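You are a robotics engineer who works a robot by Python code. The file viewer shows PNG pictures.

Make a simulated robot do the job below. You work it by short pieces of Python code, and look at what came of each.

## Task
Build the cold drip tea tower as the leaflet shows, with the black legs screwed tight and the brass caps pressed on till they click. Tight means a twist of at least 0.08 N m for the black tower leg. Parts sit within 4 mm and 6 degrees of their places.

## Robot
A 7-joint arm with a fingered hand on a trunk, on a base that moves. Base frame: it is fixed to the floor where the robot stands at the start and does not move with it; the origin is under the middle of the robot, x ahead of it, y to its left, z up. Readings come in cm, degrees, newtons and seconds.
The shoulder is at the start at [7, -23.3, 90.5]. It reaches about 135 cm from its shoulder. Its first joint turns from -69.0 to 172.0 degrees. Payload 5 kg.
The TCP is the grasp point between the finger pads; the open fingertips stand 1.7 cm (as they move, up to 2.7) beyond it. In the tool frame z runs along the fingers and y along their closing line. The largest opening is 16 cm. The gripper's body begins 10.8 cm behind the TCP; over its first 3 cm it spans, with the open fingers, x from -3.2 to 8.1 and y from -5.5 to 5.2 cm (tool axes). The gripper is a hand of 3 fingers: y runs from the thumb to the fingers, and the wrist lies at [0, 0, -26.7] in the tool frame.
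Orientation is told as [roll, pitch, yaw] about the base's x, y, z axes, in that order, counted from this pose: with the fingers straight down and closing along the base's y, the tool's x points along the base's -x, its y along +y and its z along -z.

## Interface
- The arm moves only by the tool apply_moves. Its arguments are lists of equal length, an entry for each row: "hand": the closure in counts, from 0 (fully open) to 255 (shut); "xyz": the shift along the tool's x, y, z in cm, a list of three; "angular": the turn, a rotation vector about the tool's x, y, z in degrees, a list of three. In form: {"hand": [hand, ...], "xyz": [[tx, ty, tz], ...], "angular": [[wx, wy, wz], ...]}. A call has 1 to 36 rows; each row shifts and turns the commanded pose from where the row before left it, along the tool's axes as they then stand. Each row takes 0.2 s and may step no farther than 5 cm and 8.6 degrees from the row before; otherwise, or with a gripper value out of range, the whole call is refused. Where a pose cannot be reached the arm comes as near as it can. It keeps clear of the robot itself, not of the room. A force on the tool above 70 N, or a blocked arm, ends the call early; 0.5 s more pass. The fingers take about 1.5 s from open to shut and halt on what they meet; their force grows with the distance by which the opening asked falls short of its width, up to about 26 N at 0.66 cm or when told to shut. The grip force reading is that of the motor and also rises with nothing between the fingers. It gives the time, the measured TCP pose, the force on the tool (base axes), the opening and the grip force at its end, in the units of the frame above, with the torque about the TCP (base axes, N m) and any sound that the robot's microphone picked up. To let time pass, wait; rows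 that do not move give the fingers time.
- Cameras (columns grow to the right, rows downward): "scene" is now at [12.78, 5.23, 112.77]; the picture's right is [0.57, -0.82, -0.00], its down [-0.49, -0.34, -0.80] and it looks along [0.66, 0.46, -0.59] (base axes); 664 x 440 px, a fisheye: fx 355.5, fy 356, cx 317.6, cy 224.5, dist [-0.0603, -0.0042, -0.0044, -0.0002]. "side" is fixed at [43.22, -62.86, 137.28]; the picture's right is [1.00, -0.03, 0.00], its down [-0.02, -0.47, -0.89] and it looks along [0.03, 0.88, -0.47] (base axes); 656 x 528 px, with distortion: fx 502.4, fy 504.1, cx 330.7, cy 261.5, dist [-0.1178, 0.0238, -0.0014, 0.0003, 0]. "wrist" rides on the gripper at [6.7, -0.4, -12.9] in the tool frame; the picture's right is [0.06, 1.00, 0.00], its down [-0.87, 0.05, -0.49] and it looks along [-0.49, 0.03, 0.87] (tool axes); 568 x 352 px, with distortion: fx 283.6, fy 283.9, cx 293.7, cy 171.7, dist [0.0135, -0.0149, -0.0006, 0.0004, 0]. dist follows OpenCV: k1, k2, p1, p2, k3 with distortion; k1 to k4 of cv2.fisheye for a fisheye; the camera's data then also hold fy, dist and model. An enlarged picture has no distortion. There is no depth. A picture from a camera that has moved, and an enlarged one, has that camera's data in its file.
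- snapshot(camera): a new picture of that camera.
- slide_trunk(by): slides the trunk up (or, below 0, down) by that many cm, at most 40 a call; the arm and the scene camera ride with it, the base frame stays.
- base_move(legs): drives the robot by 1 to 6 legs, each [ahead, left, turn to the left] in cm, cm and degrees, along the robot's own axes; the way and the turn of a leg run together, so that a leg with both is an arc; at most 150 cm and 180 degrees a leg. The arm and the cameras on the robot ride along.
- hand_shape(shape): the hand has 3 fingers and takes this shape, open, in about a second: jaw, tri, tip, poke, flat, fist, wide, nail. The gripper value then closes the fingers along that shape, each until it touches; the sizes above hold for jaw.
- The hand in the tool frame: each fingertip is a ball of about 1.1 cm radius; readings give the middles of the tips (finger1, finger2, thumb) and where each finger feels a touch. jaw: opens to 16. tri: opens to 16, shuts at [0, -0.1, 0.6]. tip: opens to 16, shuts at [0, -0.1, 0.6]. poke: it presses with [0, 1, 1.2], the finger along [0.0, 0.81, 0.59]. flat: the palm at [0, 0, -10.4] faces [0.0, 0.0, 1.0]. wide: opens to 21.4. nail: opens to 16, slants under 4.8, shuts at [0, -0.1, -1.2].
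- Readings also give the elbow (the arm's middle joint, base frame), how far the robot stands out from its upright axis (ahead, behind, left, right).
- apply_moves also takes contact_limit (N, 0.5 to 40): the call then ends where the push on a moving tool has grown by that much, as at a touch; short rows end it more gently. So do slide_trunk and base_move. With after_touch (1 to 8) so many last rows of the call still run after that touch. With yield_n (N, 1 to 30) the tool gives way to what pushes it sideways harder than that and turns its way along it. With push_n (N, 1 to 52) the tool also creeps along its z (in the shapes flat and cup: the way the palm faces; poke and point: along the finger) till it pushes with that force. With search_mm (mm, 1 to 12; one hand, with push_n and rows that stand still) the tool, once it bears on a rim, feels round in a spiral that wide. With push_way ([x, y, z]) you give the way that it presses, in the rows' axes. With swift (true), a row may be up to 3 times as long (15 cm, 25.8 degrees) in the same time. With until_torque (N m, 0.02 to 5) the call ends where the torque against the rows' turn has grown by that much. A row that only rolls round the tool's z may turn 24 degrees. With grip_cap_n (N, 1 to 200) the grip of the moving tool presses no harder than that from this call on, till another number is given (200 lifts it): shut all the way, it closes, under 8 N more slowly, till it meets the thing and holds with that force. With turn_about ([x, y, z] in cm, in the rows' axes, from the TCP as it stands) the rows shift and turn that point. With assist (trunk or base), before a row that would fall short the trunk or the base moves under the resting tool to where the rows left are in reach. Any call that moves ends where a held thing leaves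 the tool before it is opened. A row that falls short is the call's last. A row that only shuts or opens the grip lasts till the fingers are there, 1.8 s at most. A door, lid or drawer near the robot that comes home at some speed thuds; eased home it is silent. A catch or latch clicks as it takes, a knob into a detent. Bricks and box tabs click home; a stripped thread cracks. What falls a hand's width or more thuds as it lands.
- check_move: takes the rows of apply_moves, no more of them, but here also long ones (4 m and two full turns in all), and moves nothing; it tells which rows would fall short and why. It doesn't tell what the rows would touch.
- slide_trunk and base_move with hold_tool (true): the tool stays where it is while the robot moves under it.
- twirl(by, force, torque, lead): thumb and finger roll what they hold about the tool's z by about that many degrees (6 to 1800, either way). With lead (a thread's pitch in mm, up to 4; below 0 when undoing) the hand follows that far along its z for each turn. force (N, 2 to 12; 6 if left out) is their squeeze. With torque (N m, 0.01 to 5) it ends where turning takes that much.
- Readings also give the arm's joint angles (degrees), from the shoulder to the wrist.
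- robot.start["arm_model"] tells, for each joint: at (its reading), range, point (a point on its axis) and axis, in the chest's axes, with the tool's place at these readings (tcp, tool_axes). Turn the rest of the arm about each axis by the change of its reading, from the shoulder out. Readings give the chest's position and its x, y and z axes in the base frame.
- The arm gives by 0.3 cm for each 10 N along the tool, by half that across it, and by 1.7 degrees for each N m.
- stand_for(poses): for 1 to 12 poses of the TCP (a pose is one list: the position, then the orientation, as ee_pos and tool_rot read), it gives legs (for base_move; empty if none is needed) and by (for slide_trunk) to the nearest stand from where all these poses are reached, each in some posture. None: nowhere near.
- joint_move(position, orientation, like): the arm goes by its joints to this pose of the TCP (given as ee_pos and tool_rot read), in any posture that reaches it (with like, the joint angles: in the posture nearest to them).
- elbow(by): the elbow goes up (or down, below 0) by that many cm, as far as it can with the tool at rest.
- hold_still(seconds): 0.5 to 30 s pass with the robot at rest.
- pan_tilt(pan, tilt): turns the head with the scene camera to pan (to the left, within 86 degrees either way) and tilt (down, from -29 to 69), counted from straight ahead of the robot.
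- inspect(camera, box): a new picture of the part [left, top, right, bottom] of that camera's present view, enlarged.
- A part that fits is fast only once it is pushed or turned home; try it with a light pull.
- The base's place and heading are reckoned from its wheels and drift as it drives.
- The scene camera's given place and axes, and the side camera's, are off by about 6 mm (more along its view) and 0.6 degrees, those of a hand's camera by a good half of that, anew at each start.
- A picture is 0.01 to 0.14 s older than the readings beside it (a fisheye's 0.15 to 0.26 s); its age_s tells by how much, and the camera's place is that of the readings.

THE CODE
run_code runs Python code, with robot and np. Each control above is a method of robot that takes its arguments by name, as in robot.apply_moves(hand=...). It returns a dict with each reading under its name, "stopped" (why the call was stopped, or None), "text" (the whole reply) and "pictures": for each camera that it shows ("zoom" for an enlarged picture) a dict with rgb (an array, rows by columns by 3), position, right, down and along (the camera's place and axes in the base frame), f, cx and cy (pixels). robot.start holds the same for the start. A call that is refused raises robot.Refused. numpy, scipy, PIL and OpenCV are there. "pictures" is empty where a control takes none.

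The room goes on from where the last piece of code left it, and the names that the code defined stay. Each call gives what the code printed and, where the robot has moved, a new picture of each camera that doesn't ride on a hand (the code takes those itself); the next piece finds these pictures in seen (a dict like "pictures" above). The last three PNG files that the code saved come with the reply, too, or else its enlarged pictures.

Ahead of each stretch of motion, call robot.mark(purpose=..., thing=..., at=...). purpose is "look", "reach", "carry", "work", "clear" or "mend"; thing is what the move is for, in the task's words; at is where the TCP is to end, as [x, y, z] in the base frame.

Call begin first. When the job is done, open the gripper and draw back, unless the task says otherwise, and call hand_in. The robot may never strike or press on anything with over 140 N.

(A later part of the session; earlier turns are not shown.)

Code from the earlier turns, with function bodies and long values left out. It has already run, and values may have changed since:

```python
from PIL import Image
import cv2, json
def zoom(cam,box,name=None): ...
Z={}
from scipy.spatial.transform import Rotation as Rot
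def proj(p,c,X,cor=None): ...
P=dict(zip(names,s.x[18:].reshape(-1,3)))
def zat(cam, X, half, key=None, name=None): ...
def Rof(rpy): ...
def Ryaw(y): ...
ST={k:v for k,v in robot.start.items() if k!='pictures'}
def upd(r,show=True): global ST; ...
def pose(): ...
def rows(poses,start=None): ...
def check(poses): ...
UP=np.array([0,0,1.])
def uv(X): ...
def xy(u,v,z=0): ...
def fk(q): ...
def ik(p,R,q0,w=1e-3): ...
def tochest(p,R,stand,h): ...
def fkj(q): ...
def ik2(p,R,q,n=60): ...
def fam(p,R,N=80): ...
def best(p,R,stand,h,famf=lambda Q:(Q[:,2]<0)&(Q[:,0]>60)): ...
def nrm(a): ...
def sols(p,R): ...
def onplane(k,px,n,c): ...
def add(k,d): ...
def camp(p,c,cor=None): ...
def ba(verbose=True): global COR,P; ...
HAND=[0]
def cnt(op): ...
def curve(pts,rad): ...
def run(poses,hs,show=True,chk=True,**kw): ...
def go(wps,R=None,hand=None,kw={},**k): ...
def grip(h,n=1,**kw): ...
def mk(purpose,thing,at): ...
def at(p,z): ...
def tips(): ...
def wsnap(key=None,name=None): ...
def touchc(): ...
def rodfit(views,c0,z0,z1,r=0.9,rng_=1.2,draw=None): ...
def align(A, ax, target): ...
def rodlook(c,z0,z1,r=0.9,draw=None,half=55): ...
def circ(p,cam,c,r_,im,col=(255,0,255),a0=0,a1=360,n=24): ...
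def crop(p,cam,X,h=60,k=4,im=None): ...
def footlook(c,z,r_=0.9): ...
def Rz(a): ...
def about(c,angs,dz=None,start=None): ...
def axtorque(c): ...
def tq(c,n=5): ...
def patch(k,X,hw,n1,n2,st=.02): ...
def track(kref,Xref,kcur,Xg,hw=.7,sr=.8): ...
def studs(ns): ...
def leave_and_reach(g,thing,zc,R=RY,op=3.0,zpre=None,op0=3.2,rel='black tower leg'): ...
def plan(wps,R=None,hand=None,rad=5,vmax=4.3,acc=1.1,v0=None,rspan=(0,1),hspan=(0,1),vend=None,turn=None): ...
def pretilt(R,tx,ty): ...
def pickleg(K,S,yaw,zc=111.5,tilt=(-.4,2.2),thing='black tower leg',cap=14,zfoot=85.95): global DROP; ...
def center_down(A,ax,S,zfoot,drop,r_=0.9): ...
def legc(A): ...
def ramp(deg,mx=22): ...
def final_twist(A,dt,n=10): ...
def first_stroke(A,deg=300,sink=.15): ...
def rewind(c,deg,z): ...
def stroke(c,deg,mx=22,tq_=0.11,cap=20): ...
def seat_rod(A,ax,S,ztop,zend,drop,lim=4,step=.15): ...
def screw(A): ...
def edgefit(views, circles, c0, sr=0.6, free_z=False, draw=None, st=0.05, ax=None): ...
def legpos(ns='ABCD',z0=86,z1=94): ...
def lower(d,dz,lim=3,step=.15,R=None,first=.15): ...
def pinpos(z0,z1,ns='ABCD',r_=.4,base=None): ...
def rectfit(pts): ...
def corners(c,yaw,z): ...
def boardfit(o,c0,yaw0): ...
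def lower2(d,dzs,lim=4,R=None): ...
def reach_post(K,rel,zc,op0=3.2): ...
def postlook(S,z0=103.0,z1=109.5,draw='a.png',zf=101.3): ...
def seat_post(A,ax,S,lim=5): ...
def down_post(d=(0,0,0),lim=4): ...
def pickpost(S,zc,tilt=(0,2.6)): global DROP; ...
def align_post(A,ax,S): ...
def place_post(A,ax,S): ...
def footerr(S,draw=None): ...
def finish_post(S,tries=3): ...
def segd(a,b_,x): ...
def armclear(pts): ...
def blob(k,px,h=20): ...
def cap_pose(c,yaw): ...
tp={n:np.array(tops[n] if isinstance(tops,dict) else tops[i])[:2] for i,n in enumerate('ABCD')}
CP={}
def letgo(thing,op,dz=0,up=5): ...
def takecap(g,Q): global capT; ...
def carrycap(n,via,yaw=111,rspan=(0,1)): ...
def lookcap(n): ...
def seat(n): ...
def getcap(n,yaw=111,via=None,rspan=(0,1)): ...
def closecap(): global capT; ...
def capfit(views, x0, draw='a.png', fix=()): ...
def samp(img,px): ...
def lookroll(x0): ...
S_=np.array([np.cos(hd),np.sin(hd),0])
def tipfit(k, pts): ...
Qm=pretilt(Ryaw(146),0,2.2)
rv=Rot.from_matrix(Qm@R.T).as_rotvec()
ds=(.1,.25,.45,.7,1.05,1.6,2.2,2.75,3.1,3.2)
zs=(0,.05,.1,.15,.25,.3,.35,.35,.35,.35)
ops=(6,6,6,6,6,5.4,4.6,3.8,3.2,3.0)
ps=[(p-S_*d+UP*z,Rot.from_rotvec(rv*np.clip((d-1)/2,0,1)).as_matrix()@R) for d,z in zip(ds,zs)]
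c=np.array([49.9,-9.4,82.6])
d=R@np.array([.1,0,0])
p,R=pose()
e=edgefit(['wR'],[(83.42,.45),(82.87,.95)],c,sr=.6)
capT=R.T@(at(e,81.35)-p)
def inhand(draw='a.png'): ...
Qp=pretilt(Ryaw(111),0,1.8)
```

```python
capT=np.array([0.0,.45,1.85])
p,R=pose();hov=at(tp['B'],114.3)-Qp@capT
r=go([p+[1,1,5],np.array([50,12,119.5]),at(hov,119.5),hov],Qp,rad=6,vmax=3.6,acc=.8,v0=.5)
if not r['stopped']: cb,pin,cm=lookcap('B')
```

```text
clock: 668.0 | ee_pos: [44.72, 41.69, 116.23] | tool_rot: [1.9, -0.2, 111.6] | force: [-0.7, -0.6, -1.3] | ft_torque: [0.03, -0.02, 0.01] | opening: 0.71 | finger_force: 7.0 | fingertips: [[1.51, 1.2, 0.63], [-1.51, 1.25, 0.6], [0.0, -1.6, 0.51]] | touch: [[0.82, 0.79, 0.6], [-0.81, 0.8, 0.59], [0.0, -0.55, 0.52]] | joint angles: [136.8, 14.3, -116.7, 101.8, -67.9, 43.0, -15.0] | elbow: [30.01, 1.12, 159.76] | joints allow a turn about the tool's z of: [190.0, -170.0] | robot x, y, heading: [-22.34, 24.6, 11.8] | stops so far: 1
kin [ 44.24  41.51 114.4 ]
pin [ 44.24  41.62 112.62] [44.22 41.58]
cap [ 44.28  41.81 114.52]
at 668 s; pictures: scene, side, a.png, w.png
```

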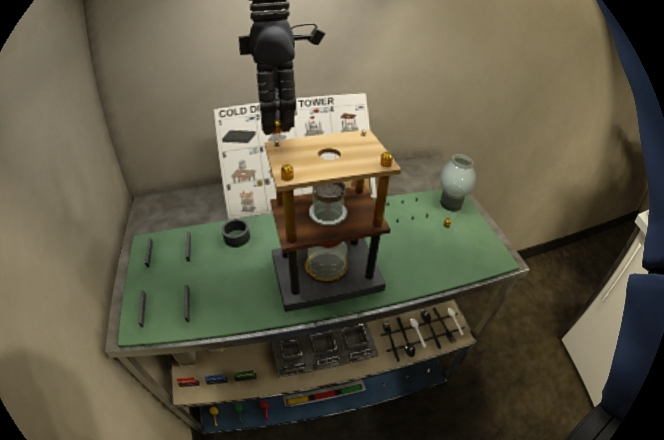

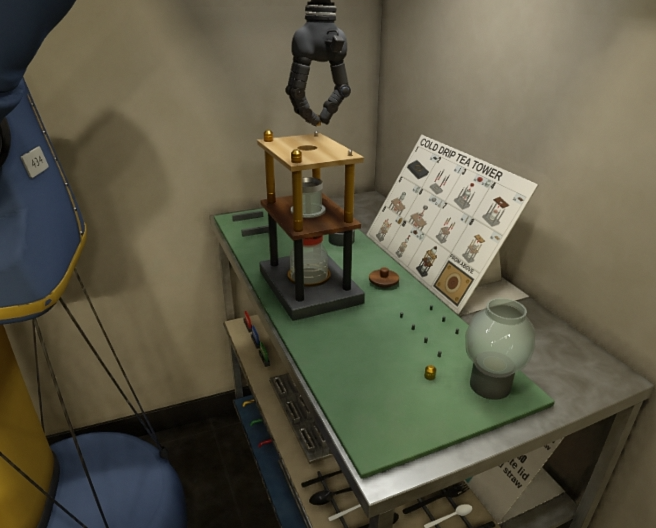

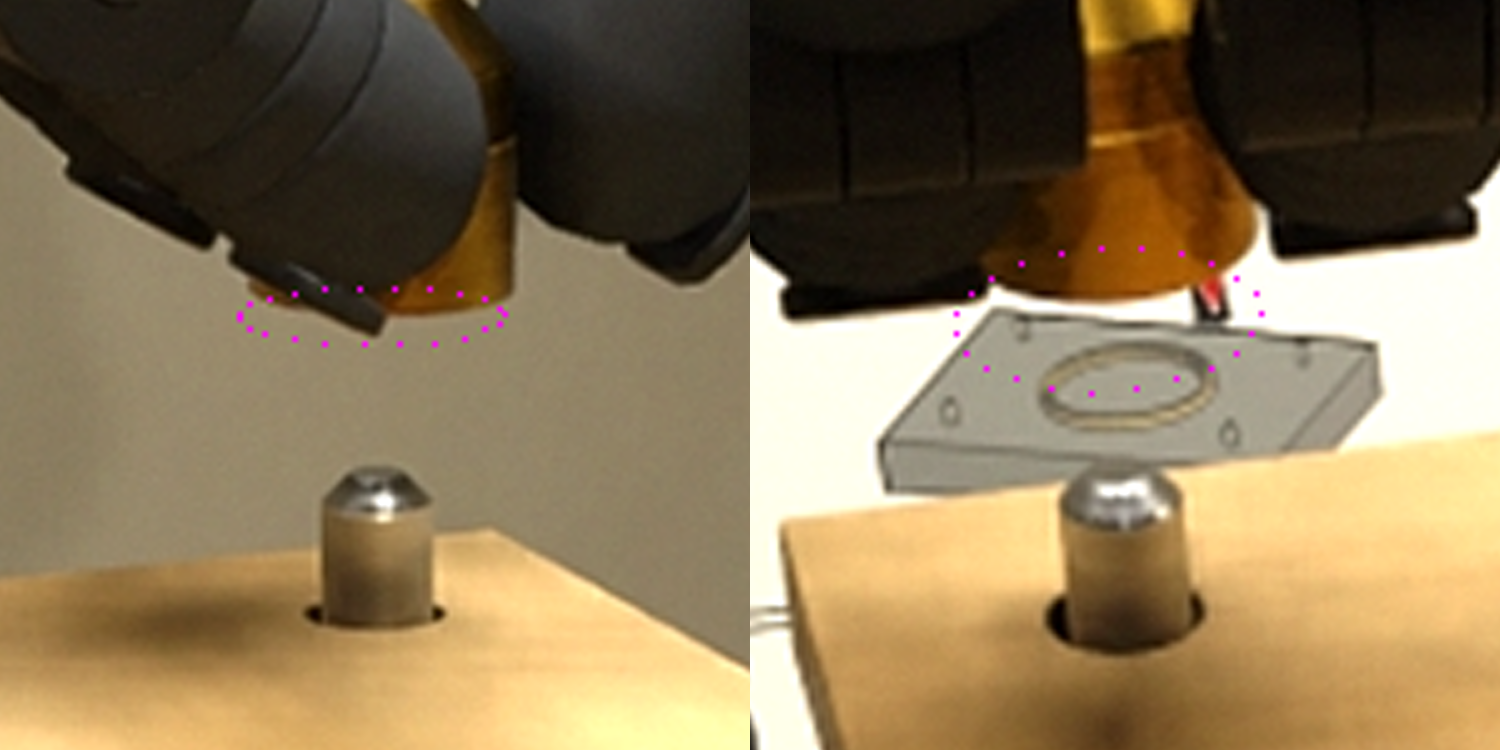

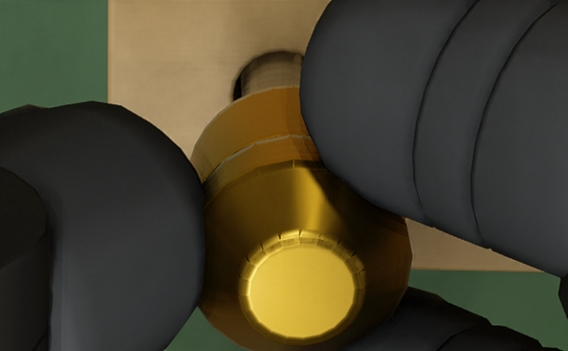

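```python
def presscap(d,D):
    r=lower2(d,[x for x in(.4,.9,1.2) if x<D-.95]+list(D-np.array([.85,.65,.45,.28,.13,0])),lim=6)
    print('HEARD',ST.get('heard'))
    return r
r=presscap([-.02,0],2.33)
seat('B')
```

```text
clock: 670.1 | ee_pos: [44.65, 41.64, 114.03] | tool_rot: [1.8, -0.2, 111.5] | force: [-0.3, -0.7, 1.9] | ft_torque: [-0.02, 0.0, 0.01] | opening: 0.62 | finger_force: 6.8 | fingertips: [[1.51, 1.34, 0.62], [-1.51, 1.25, 0.6], [0.0, -1.6, 0.51]] | touch: [[0.8, 0.83, 0.63], [-0.81, 0.8, 0.58], [0.01, -0.62, 0.57]] | joint angles: [135.2, 14.6, -116.7, 102.8, -67.2, 41.0, -13.8] | elbow: [31.07, 1.0, 158.9] | joints allow a turn about the tool's z of: [190.0, -170.0] | robot x, y, heading: [-22.33, 24.6, 11.7] | stops so far: 1
HEARD None
at 670 s; pictures: scene, side, a.png
```

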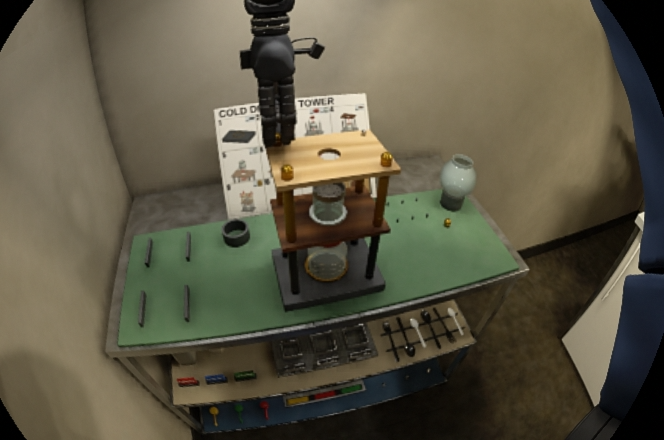

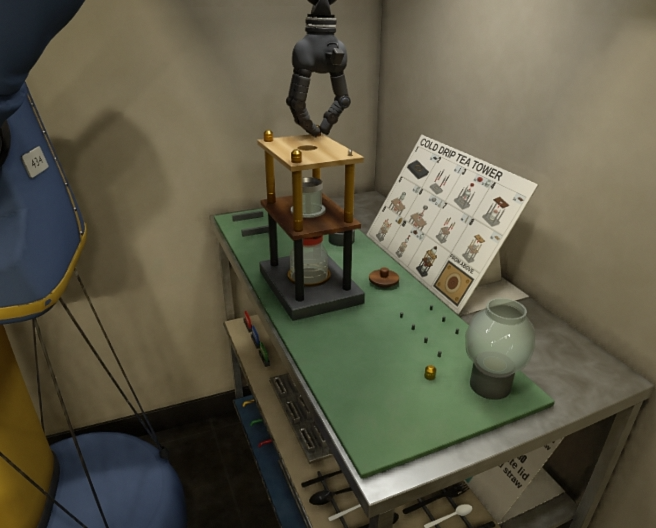

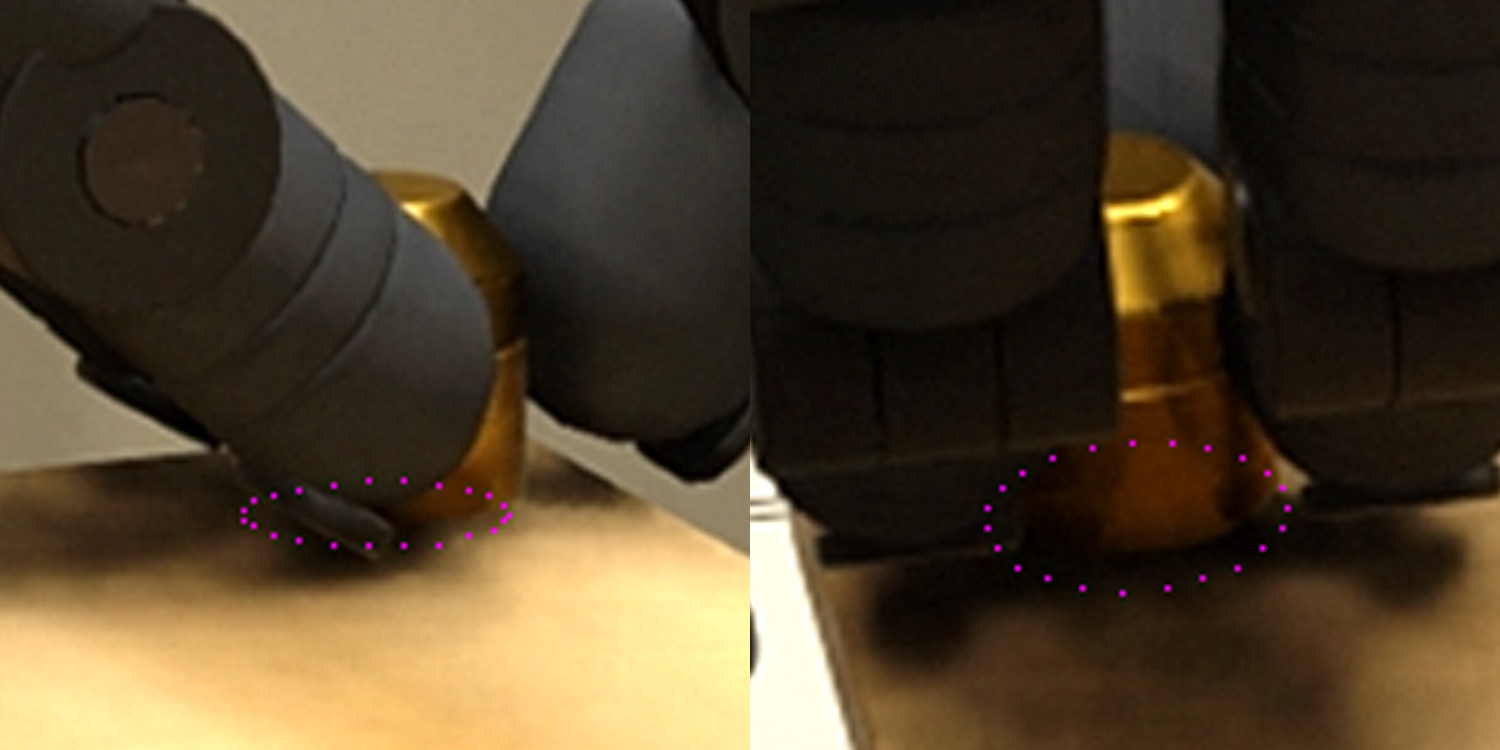

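```python
p,R=pose();mk('work','brass cap',p-[0,0,.15])
r=grip(255,4,push_n=9)
seat('B')
```

```text
clock: 671.1 | ee_pos: [44.63, 41.72, 113.9] | tool_rot: [1.8, -0.2, 111.5] | force: [0.2, 0.8, 7.1] | mean force: [-0.28, 0.0, 5.32] | ft_torque: [-0.01, 0.02, 0.0] | opening: 0.66 | finger_force: 6.8 | fingertips: [[1.44, 1.07, 0.66], [-1.51, 1.25, 0.6], [0.0, -1.6, 0.51]] | touch: [[0.81, 0.86, 0.68], [-0.84, 0.78, 0.69], [0.03, -0.53, 0.49]] | joint angles: [135.0, 14.6, -116.6, 102.9, -67.1, 40.8, -13.7] | elbow: [31.15, 0.92, 158.5] | joints allow a turn about the tool's z of: [190.0, -170.0] | robot x, y, heading: [-22.33, 24.6, 11.7] | heard: snap | stops so far: 1
at 671 s; pictures: scene, side, a.png
```

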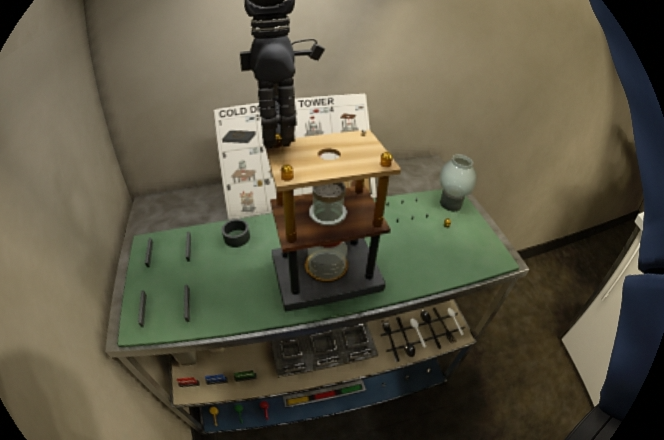

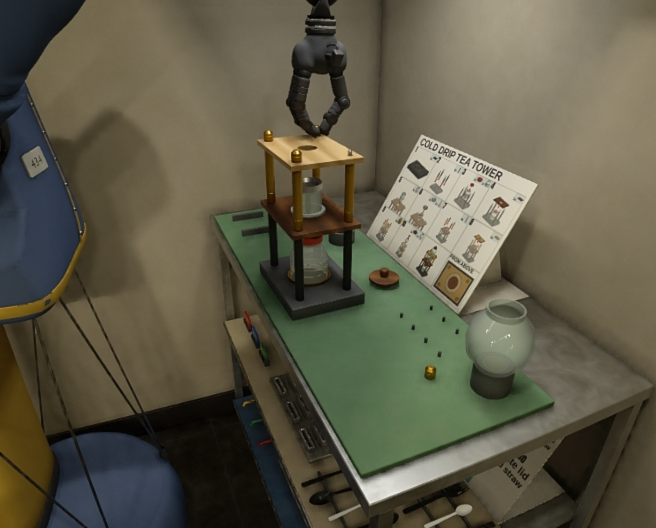

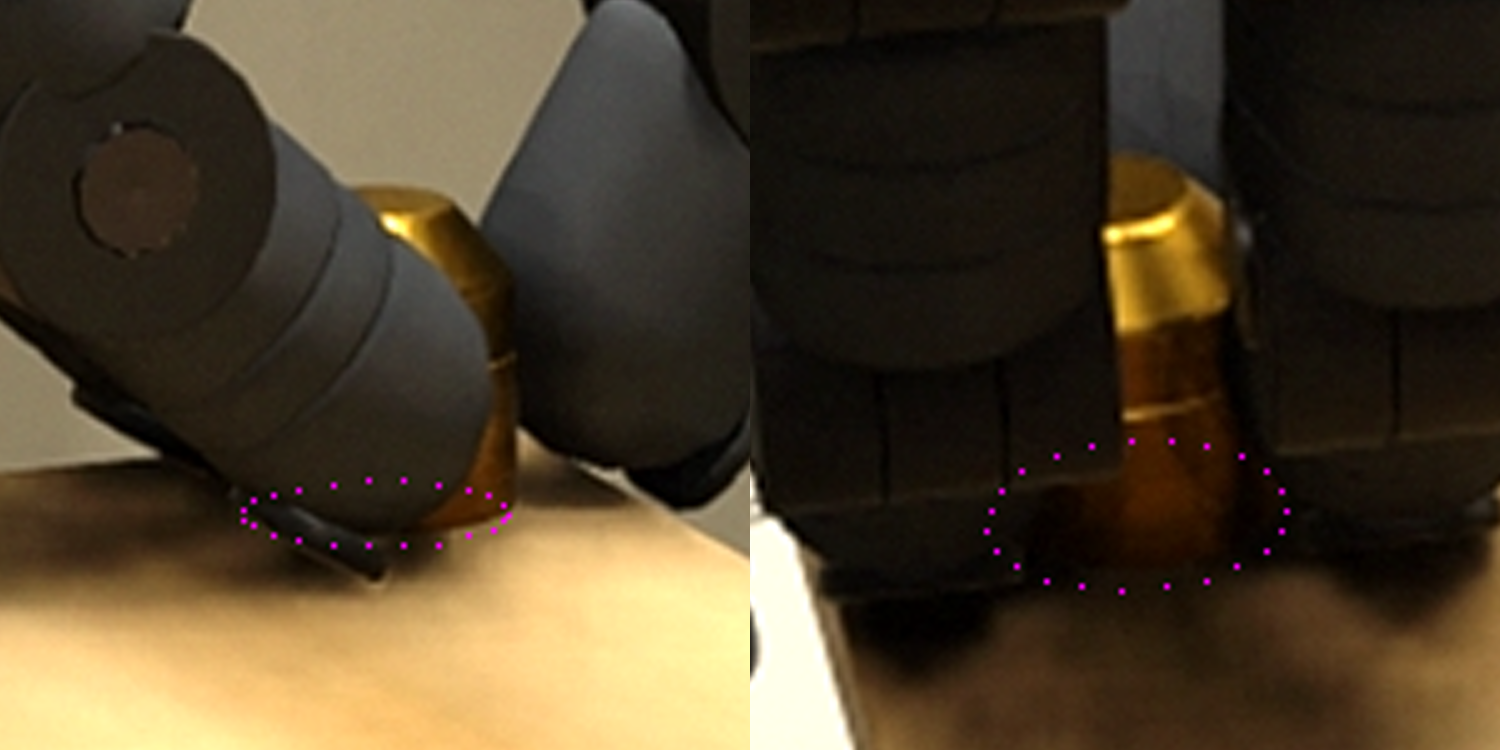

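```python
p,R=pose()
GC=np.array([72.6,-.8,0])
zat('side',at(GC,89),75,'dG','d.png');zat('scene',at(GC,89),55,'sG','s.png')
zat('scene',p+[0,0,9],70,'sH');zat('side',p+[0,0,9],85,'dH')
ims=[]
for k,cam in(('sH','scene'),('dH','side')):
    im=np.clip(Z[k]['rgb']*1.8,0,255).astype(np.uint8).copy()
    for x in(-5.3,):
        for y in(-2,2):
            for z in(-11,-14):
                u,v=proj(Z[k],cam,p+R@np.array([x,y,z]));cv2.circle(im,(int(u),int(v)),2,(255,0,255),-1)
    for y in(-7.5,7.5):
        for x in(-2.7,2.7):
            u,v=proj(Z[k],cam,p+R@np.array([x,y,-6]));cv2.circle(im,(int(u),int(v)),2,(0,255,255),-1)
    ims.append(im)
Image.fromarray(np.concatenate([np.pad(i,((0,664-i.shape[0]),(0,0),(0,0))) for i in ims],1)).save('a.png')
print({k:v for k,v in P.items()})
```

```text
{'sA': array([34.59, 37.66, 85.35]), 'sB': array([44.24, 41.59, 85.35]), 'sC': array([50.3 , 26.8 , 85.35]), 'sD': array([40.66, 22.85, 85.35]), 'cA': array([31.17, 39.81, 83.97]), 'cB': array([45.96, 45.55, 83.98]), 'cC': array([53.84, 25.06, 83.97]), 'cD': array([39.07, 19.32, 83.97]), 'K1': array([67.34, 22.53, 98.29]), 'K2': array([68.98, 18.32, 98.29]), 'K3': array([70.62, 14.08, 98.28]), 'K4': array([72.27,  9.85, 98.29]), 'G1': array([60.84, 19.98, 95.32]), 'G2': array([62.46, 15.78, 95.31]), 'G3': array([64.11, 11.57, 95.31]), 'G4': array([65.7 ,  7.32, 95.3 ]), 'dA': array([18.87, 71.39, 84.26]), 'dB': array([28.58, 75.17, 84.26]), 'dC': array([34.37, 60.26, 84.25]), 'dD': array([24.64, 56.5 , 84.25]), 'lA': array([35.3 , 77.78, 84.26]), 'lB': array([45.01, 81.55, 84.26]), 'lC': array([50.79, 66.63, 84.25]), 'lD': array([41.07, 62.86, 84.25]), 'stem': array([40.98, 50.85, 87.19]), 'cap1': array([62.94,  2.03, 83.41]), 'cap2': array([57.46, -8.37, 83.36]), 'cap3': array([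 50.26, -13.99,  83.35]), 'cap0': array([39.41, 13.33, 83.38])}
at 671 s; pictures: d.png, s.png, a.png
```

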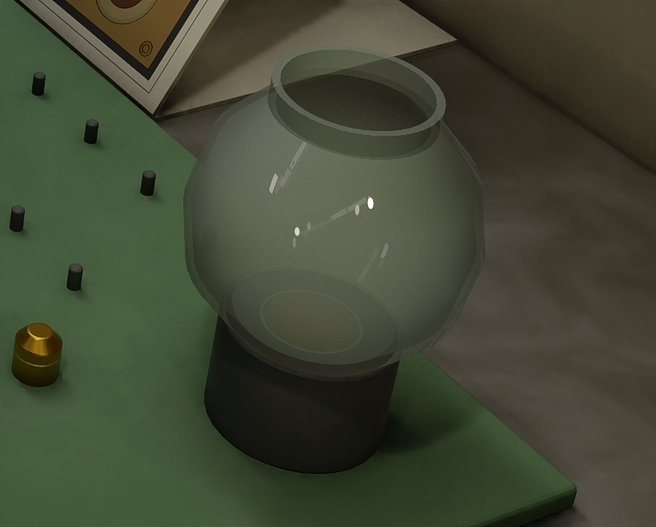

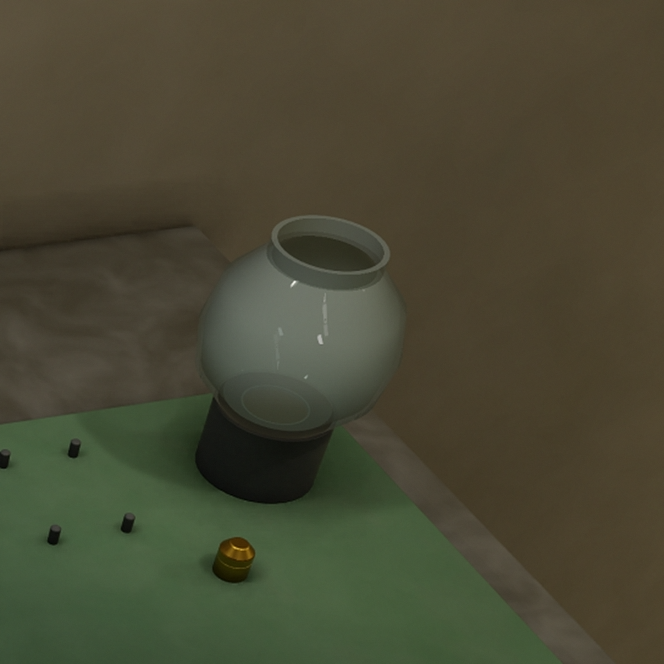

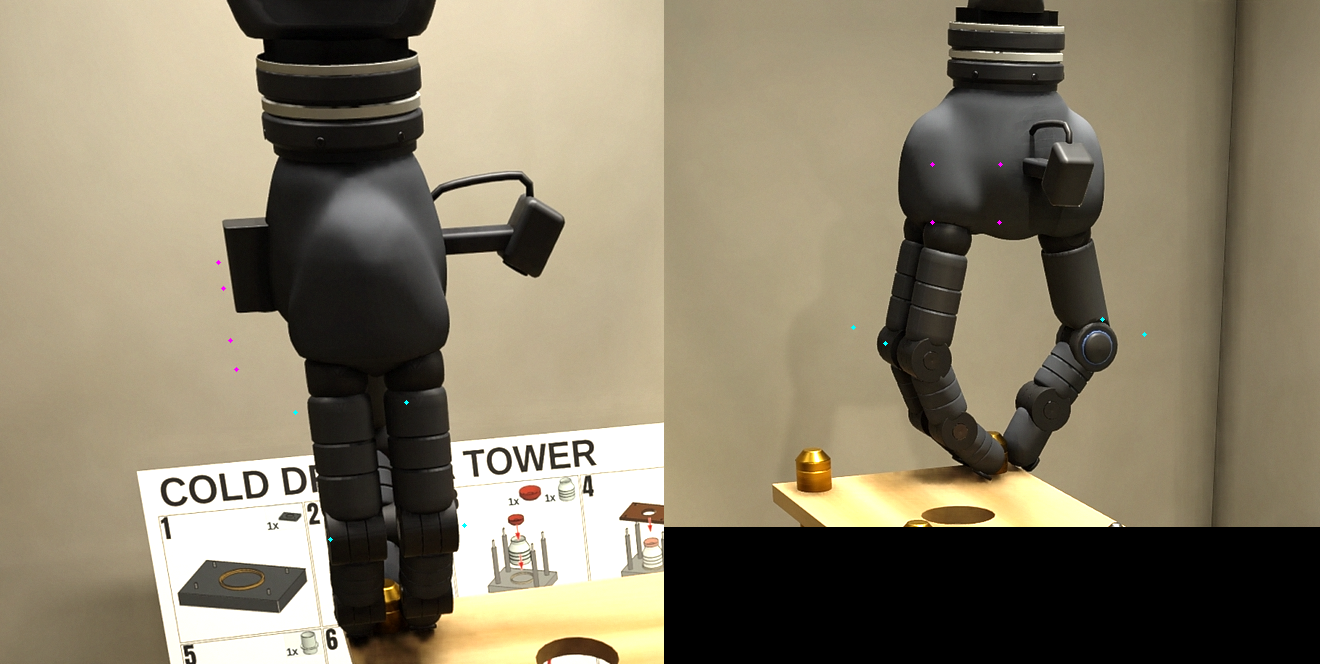

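```python
p,R=pose();mk('clear','brass cap',p+[0,0,5]);h1=cnt(3.0)
r=run([(p+[0,0,.2],R),(p+[0,0,.35],R),(p+[0,0,.5],R)],[h1]*3,chk=False)
p,R=pose();Q=pretilt(Ryaw(10),0,1.8);g=at(CP['cap1'],82.65)-Q@np.array([0,.4,.55]);print(g)
mk('reach','brass cap',g)
r=go([at(p,120),np.array([57,12,119.]),g+[-.3,0,17],g+[0,0,8],g+[0,0,2.4]],Q,rad=6,vend=.9,rspan=(.06,.72))
wsnap('w0','w.png');zat('wrist',CP['cap1'],55,'wR');e=edgefit(['wR'],[(83.42,.45),(82.87,.95)],CP['cap1'],sr=.4,draw='a.png');print(e,CP['cap1'])
```

```text
clock: 672.8 | ee_pos: [44.55, 41.75, 113.95] | tool_rot: [1.9, -0.2, 111.5] | force: [0.0, 1.0, 0.2] | ft_torque: [-0.02, 0.0, 0.03] | opening: 2.91 | finger_force: 0.0 | fingertips: [[1.43, 2.58, 0.59], [-1.51, 2.66, 0.66], [0.01, -2.74, 0.65]] | joint angles: [135.0, 14.6, -116.5, 102.9, -67.3, 40.9, -13.7] | elbow: [31.01, 1.1, 158.68] | joints allow a turn about the tool's z of: [190.0, -170.0] | robot x, y, heading: [-22.33, 24.6, 11.7] | stops so far: 1
[63.03  1.66 83.19]
clock: 678.0 | ee_pos: [62.93, 1.54, 85.64] | tool_rot: [1.7, -0.4, 9.8] | force: [0.3, -0.8, -0.1] | ft_torque: [0.01, -0.01, 0.0] | opening: 2.91 | finger_force: 0.1 | fingertips: [[1.43, 2.58, 0.59], [-1.51, 2.66, 0.66], [0.01, -2.74, 0.65]] | joint angles: [115.3, 48.4, -127.7, 98.4, -68.1, 14.2, 49.5] | elbow: [33.57, -28.28, 135.43] | joints allow a turn about the tool's z of: [120.0, -220.0] | robot x, y, heading: [-22.34, 24.6, 11.7] | stops so far: 1
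[62.98  2.19  0.  ] [62.96  2.07 82.2 ]
at 678 s; pictures: scene, side, w.png, a.png
```

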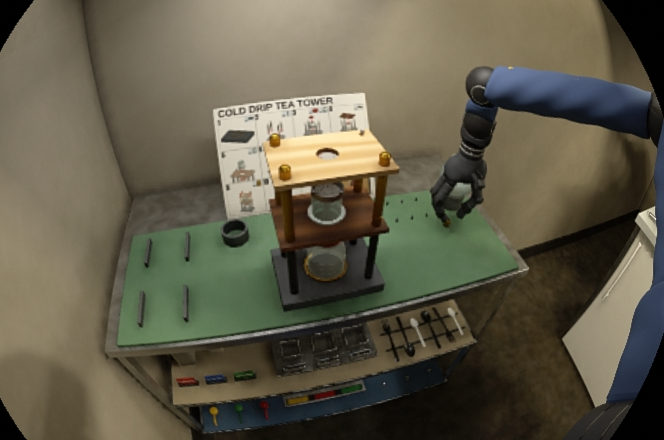

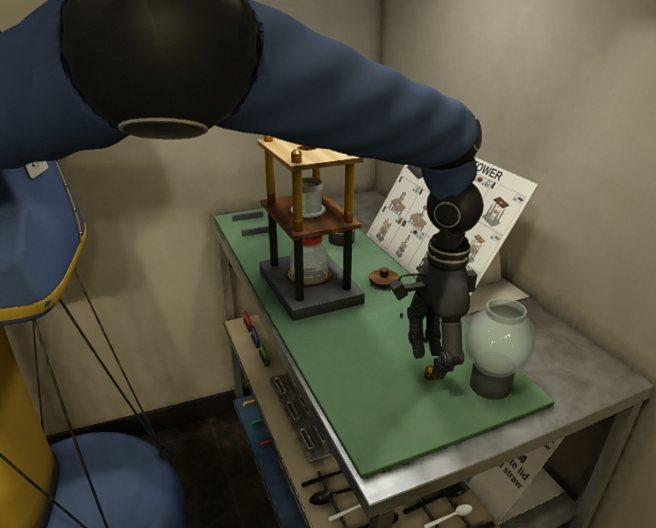

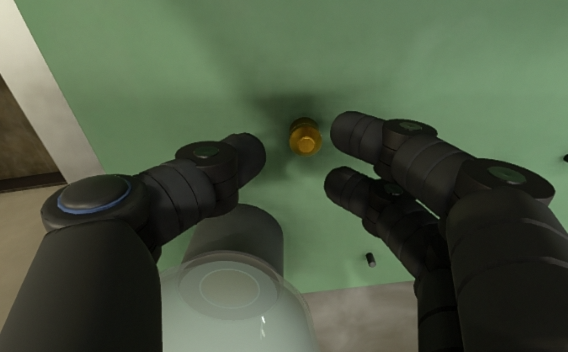

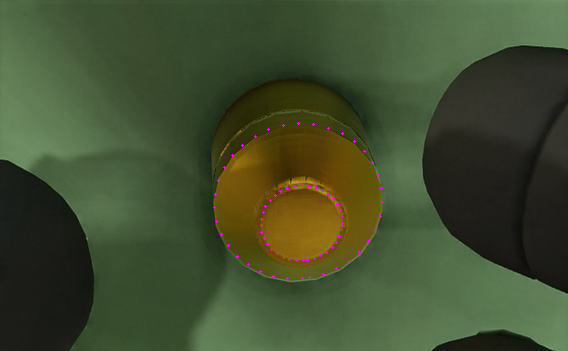

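```python
p,R=pose();g=at(e,82.65)-R@np.array([0,.4,.55]);d=(g-p)[:2];print(d)
D=p[2]-83.2
r=lower2(d,[.5,1.1,1.6,D-.45,D-.28,D-.16,D-.08,D,D+.08,D+.16,D+.24,D+.32],lim=2.5)
if r['stopped'] and pose()[0][2]<83.4:
    r=grip(255,2,grip_cap_n=7)
    p,R=pose();print([None if t is None else p+R@np.array(t) for t in ST['touch']]);print(tips())
    capT=np.array([0,.42,1.86]);inhand()
```

```text
[0.12 0.24]
clock: 680.9 | ee_pos: [62.97, 1.91, 83.19] | tool_rot: [1.7, -0.4, 9.8] | force: [0.5, -0.7, -0.6] | ft_torque: [0.01, 0.04, -0.01] | opening: 2.94 | finger_force: 0.0 | fingertips: [[1.43, 2.58, 0.59], [-1.51, 2.66, 0.66], [0.01, -2.74, 0.65]] | joint angles: [112.9, 48.0, -127.5, 97.8, -66.7, 12.8, 49.7] | elbow: [34.64, -27.63, 133.99] | joints allow a turn about the tool's z of: [120.0, -220.0] | robot x, y, heading: [-22.33, 24.6, 11.7] | stops so far: 1 | stopped in row 12: the force on the tool changed by as much as was asked; the commanded pose now lies on the row's line, as far along as the tool got
clock: 683.1 | ee_pos: [63.0, 1.86, 83.16] | tool_rot: [1.7, -0.4, 9.8] | force: [0.6, 0.3, -0.7] | mean force: [0.05, 0.13, 0.03] | ft_torque: [0.0, 0.0, 0.04] | opening: 0.72 | finger_force: 6.2 | fingertips: [[1.5, 1.61, 0.68], [-1.44, 1.2, 0.63], [0.01, -1.42, 0.49]] | touch: [[0.89, 0.88, 0.58], [-0.65, 0.81, 0.6], [0.12, -0.45, 0.54]] | joint angles: [113.0, 48.1, -127.4, 97.9, -66.8, 12.9, 49.6] | elbow: [34.37, -28.18, 134.21] | joints allow a turn about the tool's z of: [120.0, -220.0] | robot x, y, heading: [-22.33, 24.6, 11.7] | stops so far: 1
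[array([61.97,  2.59, 82.6 ]), array([63.5 ,  2.79, 82.59]), array([62.96,  1.41, 82.61])]
[[61.25  3.21 82.52]
 [64.22  3.31 82.58]
 [63.23  0.47 82.63]]
at 683 s; pictures: scene, side, a.png
```

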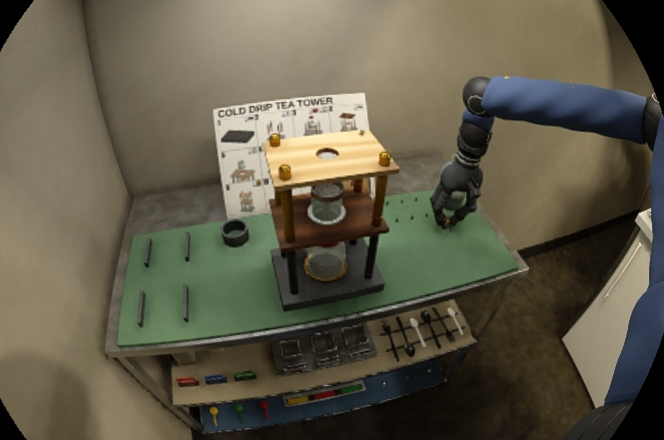

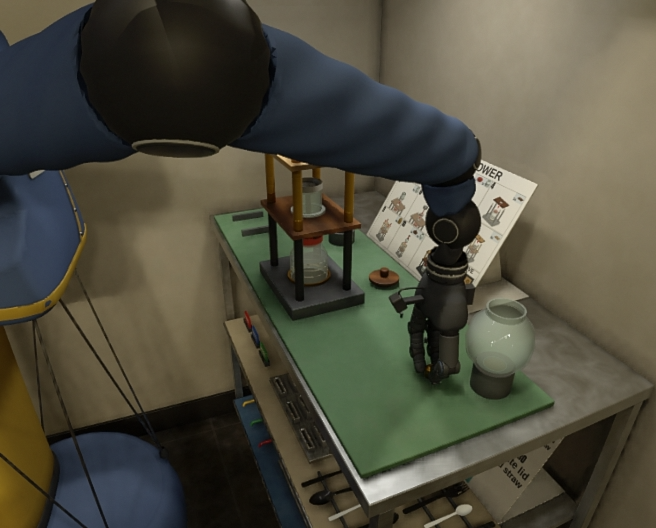

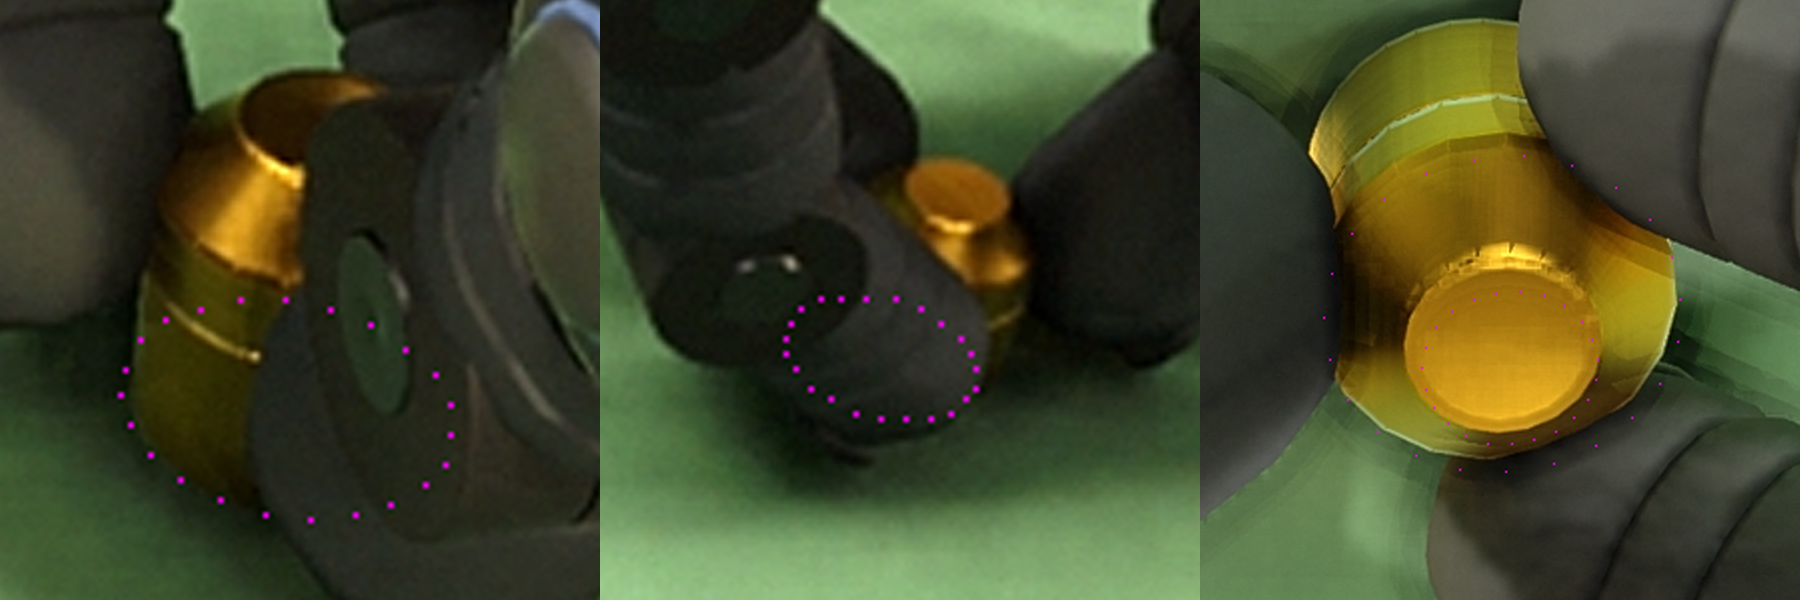

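```python
capT=np.array([.1,.4,1.82]);p,R=pose();Qp=pretilt(Ryaw(111),-0.4,1.7);hov=at(tp['C'],114.3)-Qp@capT
mk('carry','brass cap',at(tp['C'],112.3)-Qp@capT)
r=go([p+[-.2,0,6],p+[-1.5,.5,18],np.array([57,13,120.]),at(hov,119.5),hov],Qp,rad=6,vmax=3.6,acc=.8,rspan=(.27,.94))
if not r['stopped']: cb,pin,cm=lookcap('C')
```

```text
clock: 688.2 | ee_pos: [50.92, 26.92, 116.24] | tool_rot: [2.0, -0.4, 110.5] | force: [0.6, -0.3, 0.1] | ft_torque: [-0.02, 0.03, 0.03] | opening: 0.69 | finger_force: 7.2 | fingertips: [[1.5, 1.61, 0.68], [-1.44, 1.2, 0.63], [0.01, -1.42, 0.49]] | touch: [[0.87, 0.93, 0.62], [-0.79, 0.78, 0.65], [0.03, -0.49, 0.46]] | joint angles: [139.9, 24.8, -125.5, 103.3, -70.1, 42.3, -27.5] | elbow: [28.1, -9.71, 159.51] | joints allow a turn about the tool's z of: [200.0, -150.0] | robot x, y, heading: [-22.34, 24.6, 11.7] | stops so far: 1
kin [ 50.52  26.68 114.43]
pin [ 50.34  26.79 112.62] [50.34 26.78]
cap [ 50.56  26.79 114.52]
at 688 s; pictures: scene, side, a.png, w.png
```

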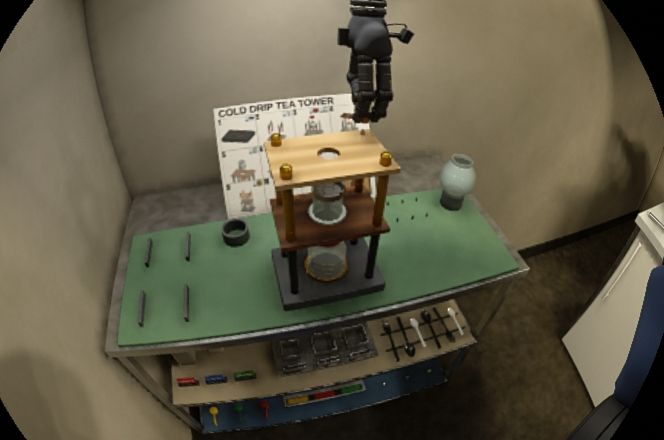

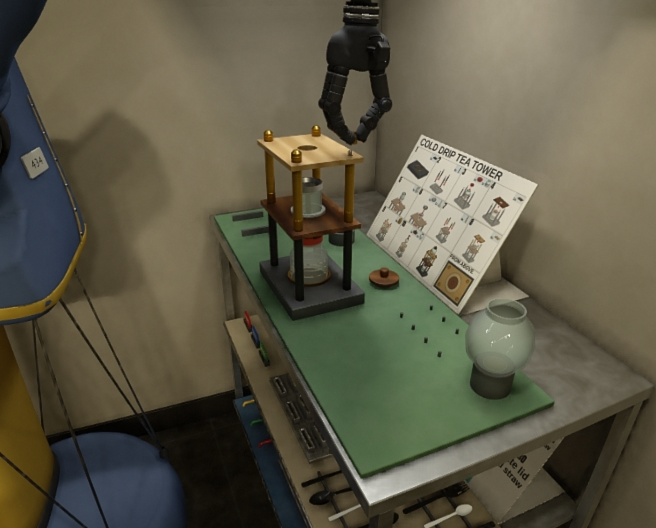

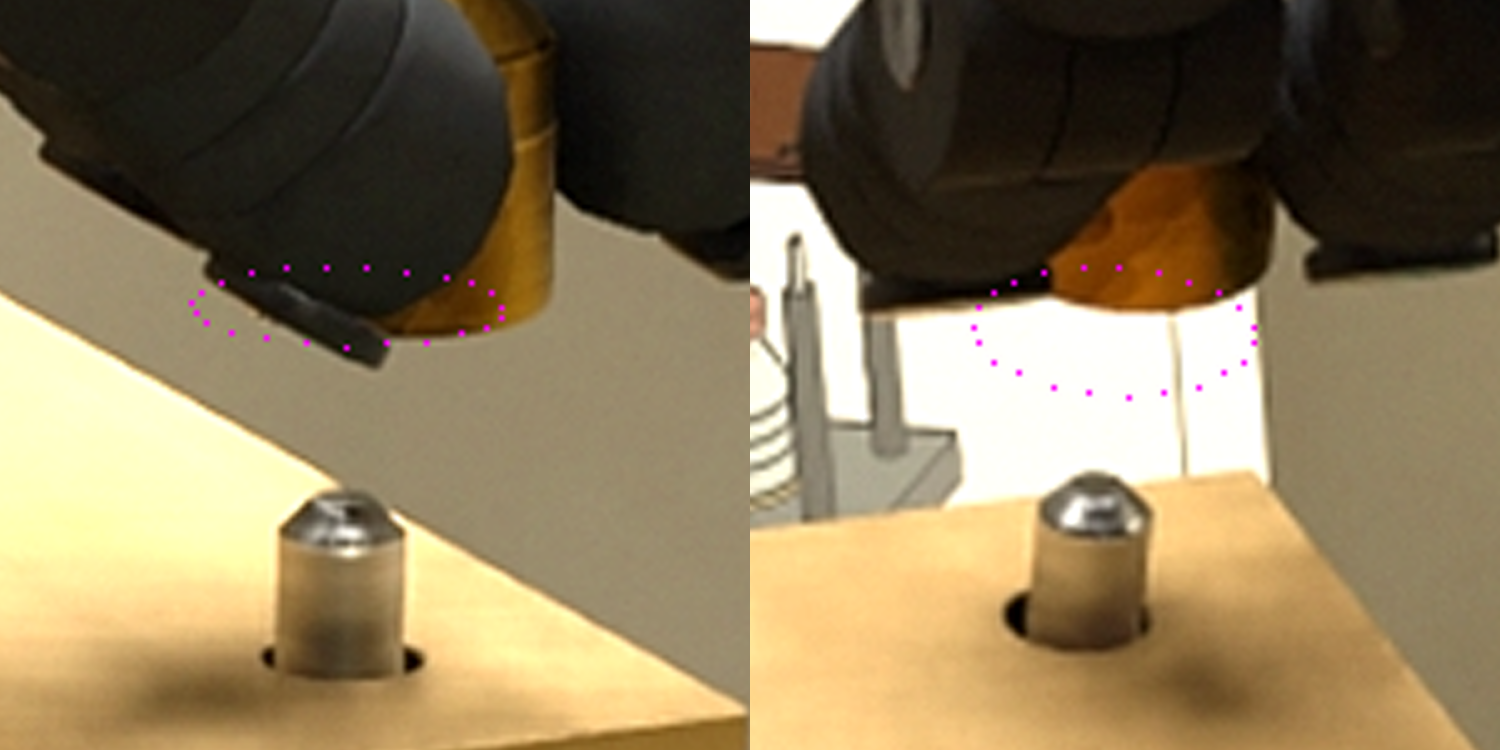

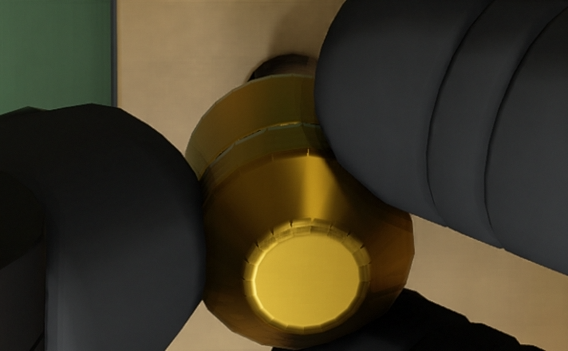

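```python
r=presscap([-.29,.06],2.25)
p,R=pose();print(p+R@capT)
if (p+R@capT)[2]<112.5:
    mk('work','brass cap',p-[0,0,.1]);r=grip(255,3,push_n=9)
seat('C')
```

```text
clock: 690.4 | ee_pos: [50.5, 27.06, 113.93] | tool_rot: [2.0, -0.5, 110.5] | force: [0.6, -0.2, 2.3] | ft_torque: [0.03, 0.02, -0.02] | opening: 0.69 | finger_force: 6.8 | fingertips: [[1.5, 1.61, 0.68], [-1.44, 1.2, 0.63], [0.01, -1.42, 0.49]] | touch: [[0.91, 0.92, 0.51], [-0.81, 0.82, 0.65], [0.14, -0.53, 0.52]] | joint angles: [138.8, 25.3, -125.6, 105.0, -68.5, 40.4, -25.6] | elbow: [28.96, -10.32, 158.62] | joints allow a turn about the tool's z of: [200.0, -150.0] | robot x, y, heading: [-22.33, 24.6, 11.7] | stops so far: 1
HEARD None
[ 50.1   26.82 112.12]
clock: 691.3 | ee_pos: [50.56, 26.97, 113.94] | tool_rot: [2.0, -0.5, 110.5] | force: [1.1, 0.0, 5.7] | mean force: [0.21, -0.08, 4.9] | ft_torque: [-0.04, 0.02, 0.0] | opening: 0.69 | finger_force: 7.0 | fingertips: [[1.56, 1.41, 0.6], [-1.44, 1.2, 0.63], [-0.02, -1.49, 0.39]] | touch: [[0.89, 0.91, 0.66], [-0.78, 0.77, 0.58], [0.11, -0.47, 0.44]] | joint angles: [138.6, 25.3, -125.6, 105.0, -68.5, 40.2, -25.5] | elbow: [29.11, -10.02, 158.49] | joints allow a turn about the tool's z of: [200.0, -150.0] | robot x, y, heading: [-22.33, 24.6, 11.7] | heard: snap | stops so far: 1
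at 691 s; pictures: scene, side, a.png
```

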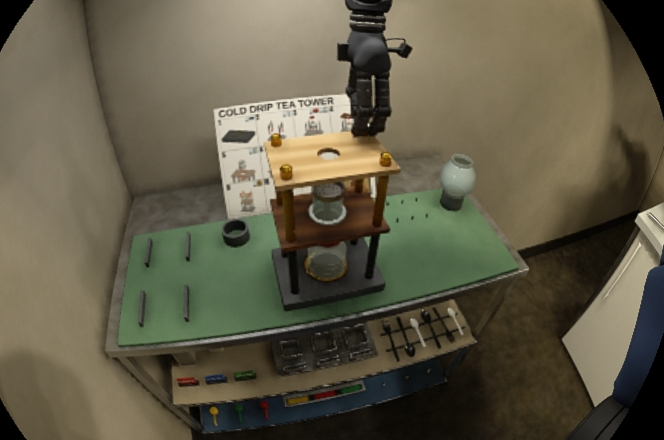

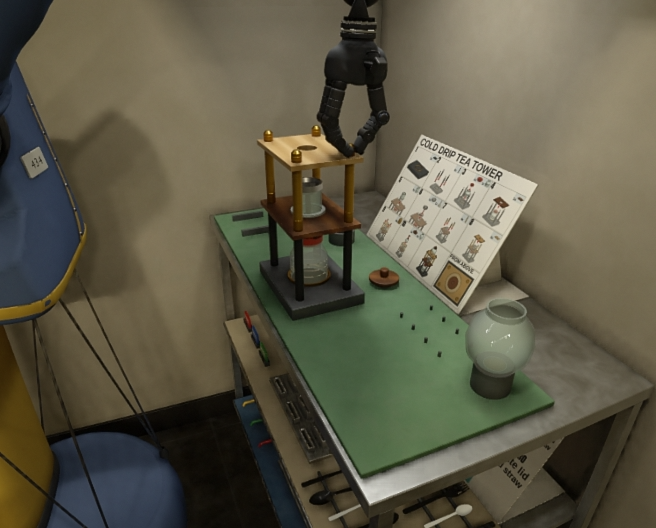

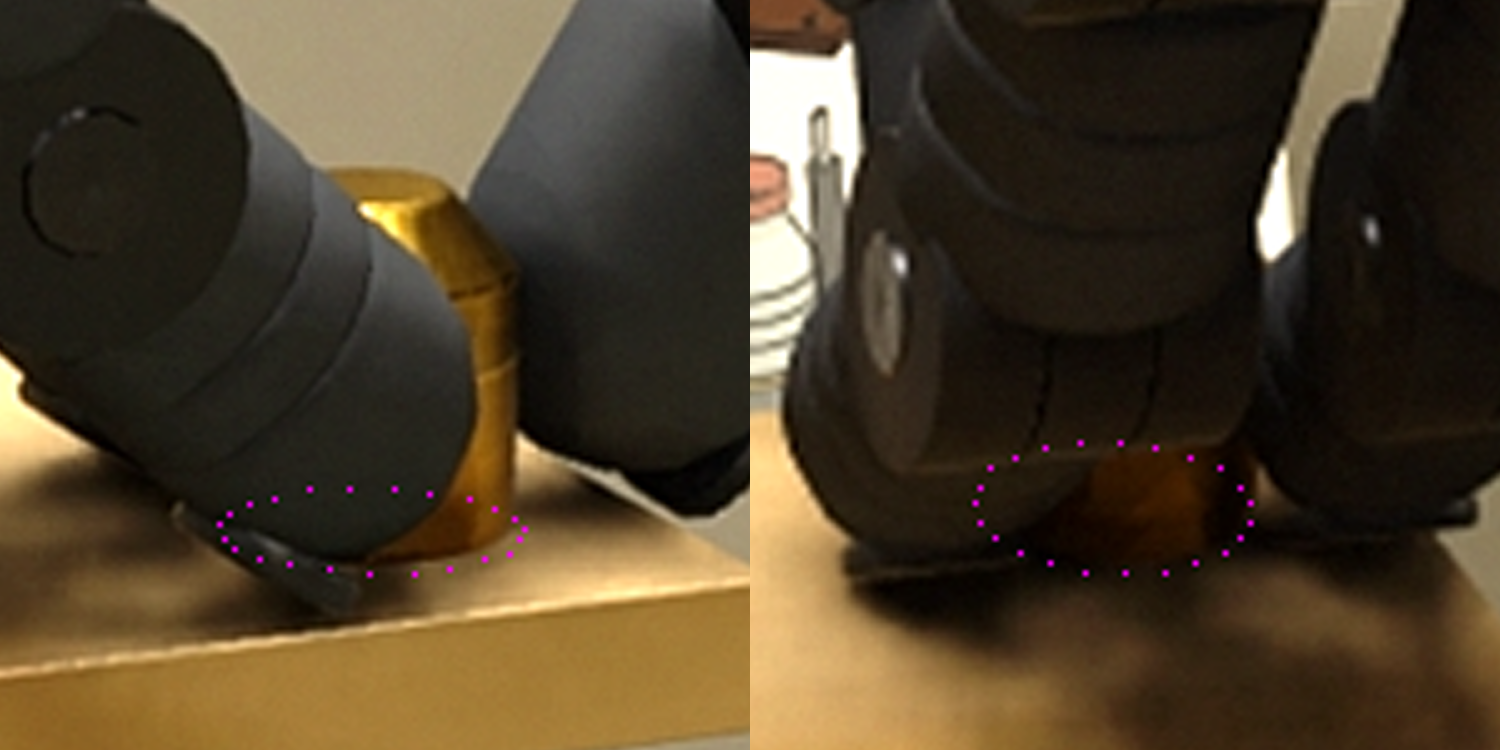

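```python
zat('side',at(GC,90),65,'dG');zat('scene',at(GC,90),40,'sG')
e=edgefit(['dG','sG'],[(96.65,2.97),(96.65,2.65)],GC,sr=.5,free_z=True,draw='a.png');print('neck',e)
e2=edgefit(['dG','sG'],[(81.4,3.3,-80,80)],GC,sr=.5,free_z=False);print('holder',e2)
zat('side',[42.4,32.3,112.2],55,'dR');zat('scene',[42.4,32.3,112.2],55,'sR')
HC=edgefit(['dR','sR'],[(112.22,1.9)],np.array([42.4,32.3,0]),sr=.4,free_z=True,draw='b.png');print('hole',HC)
q=zoom('side',[400,235,490,310],'c.png')
```

```text
neck [72.53 -0.98  0.08]
holder [72.51 -0.82  0.  ]
hole [42.47 32.25  0.03]
at 691 s; pictures: a.png, b.png, c.png
```

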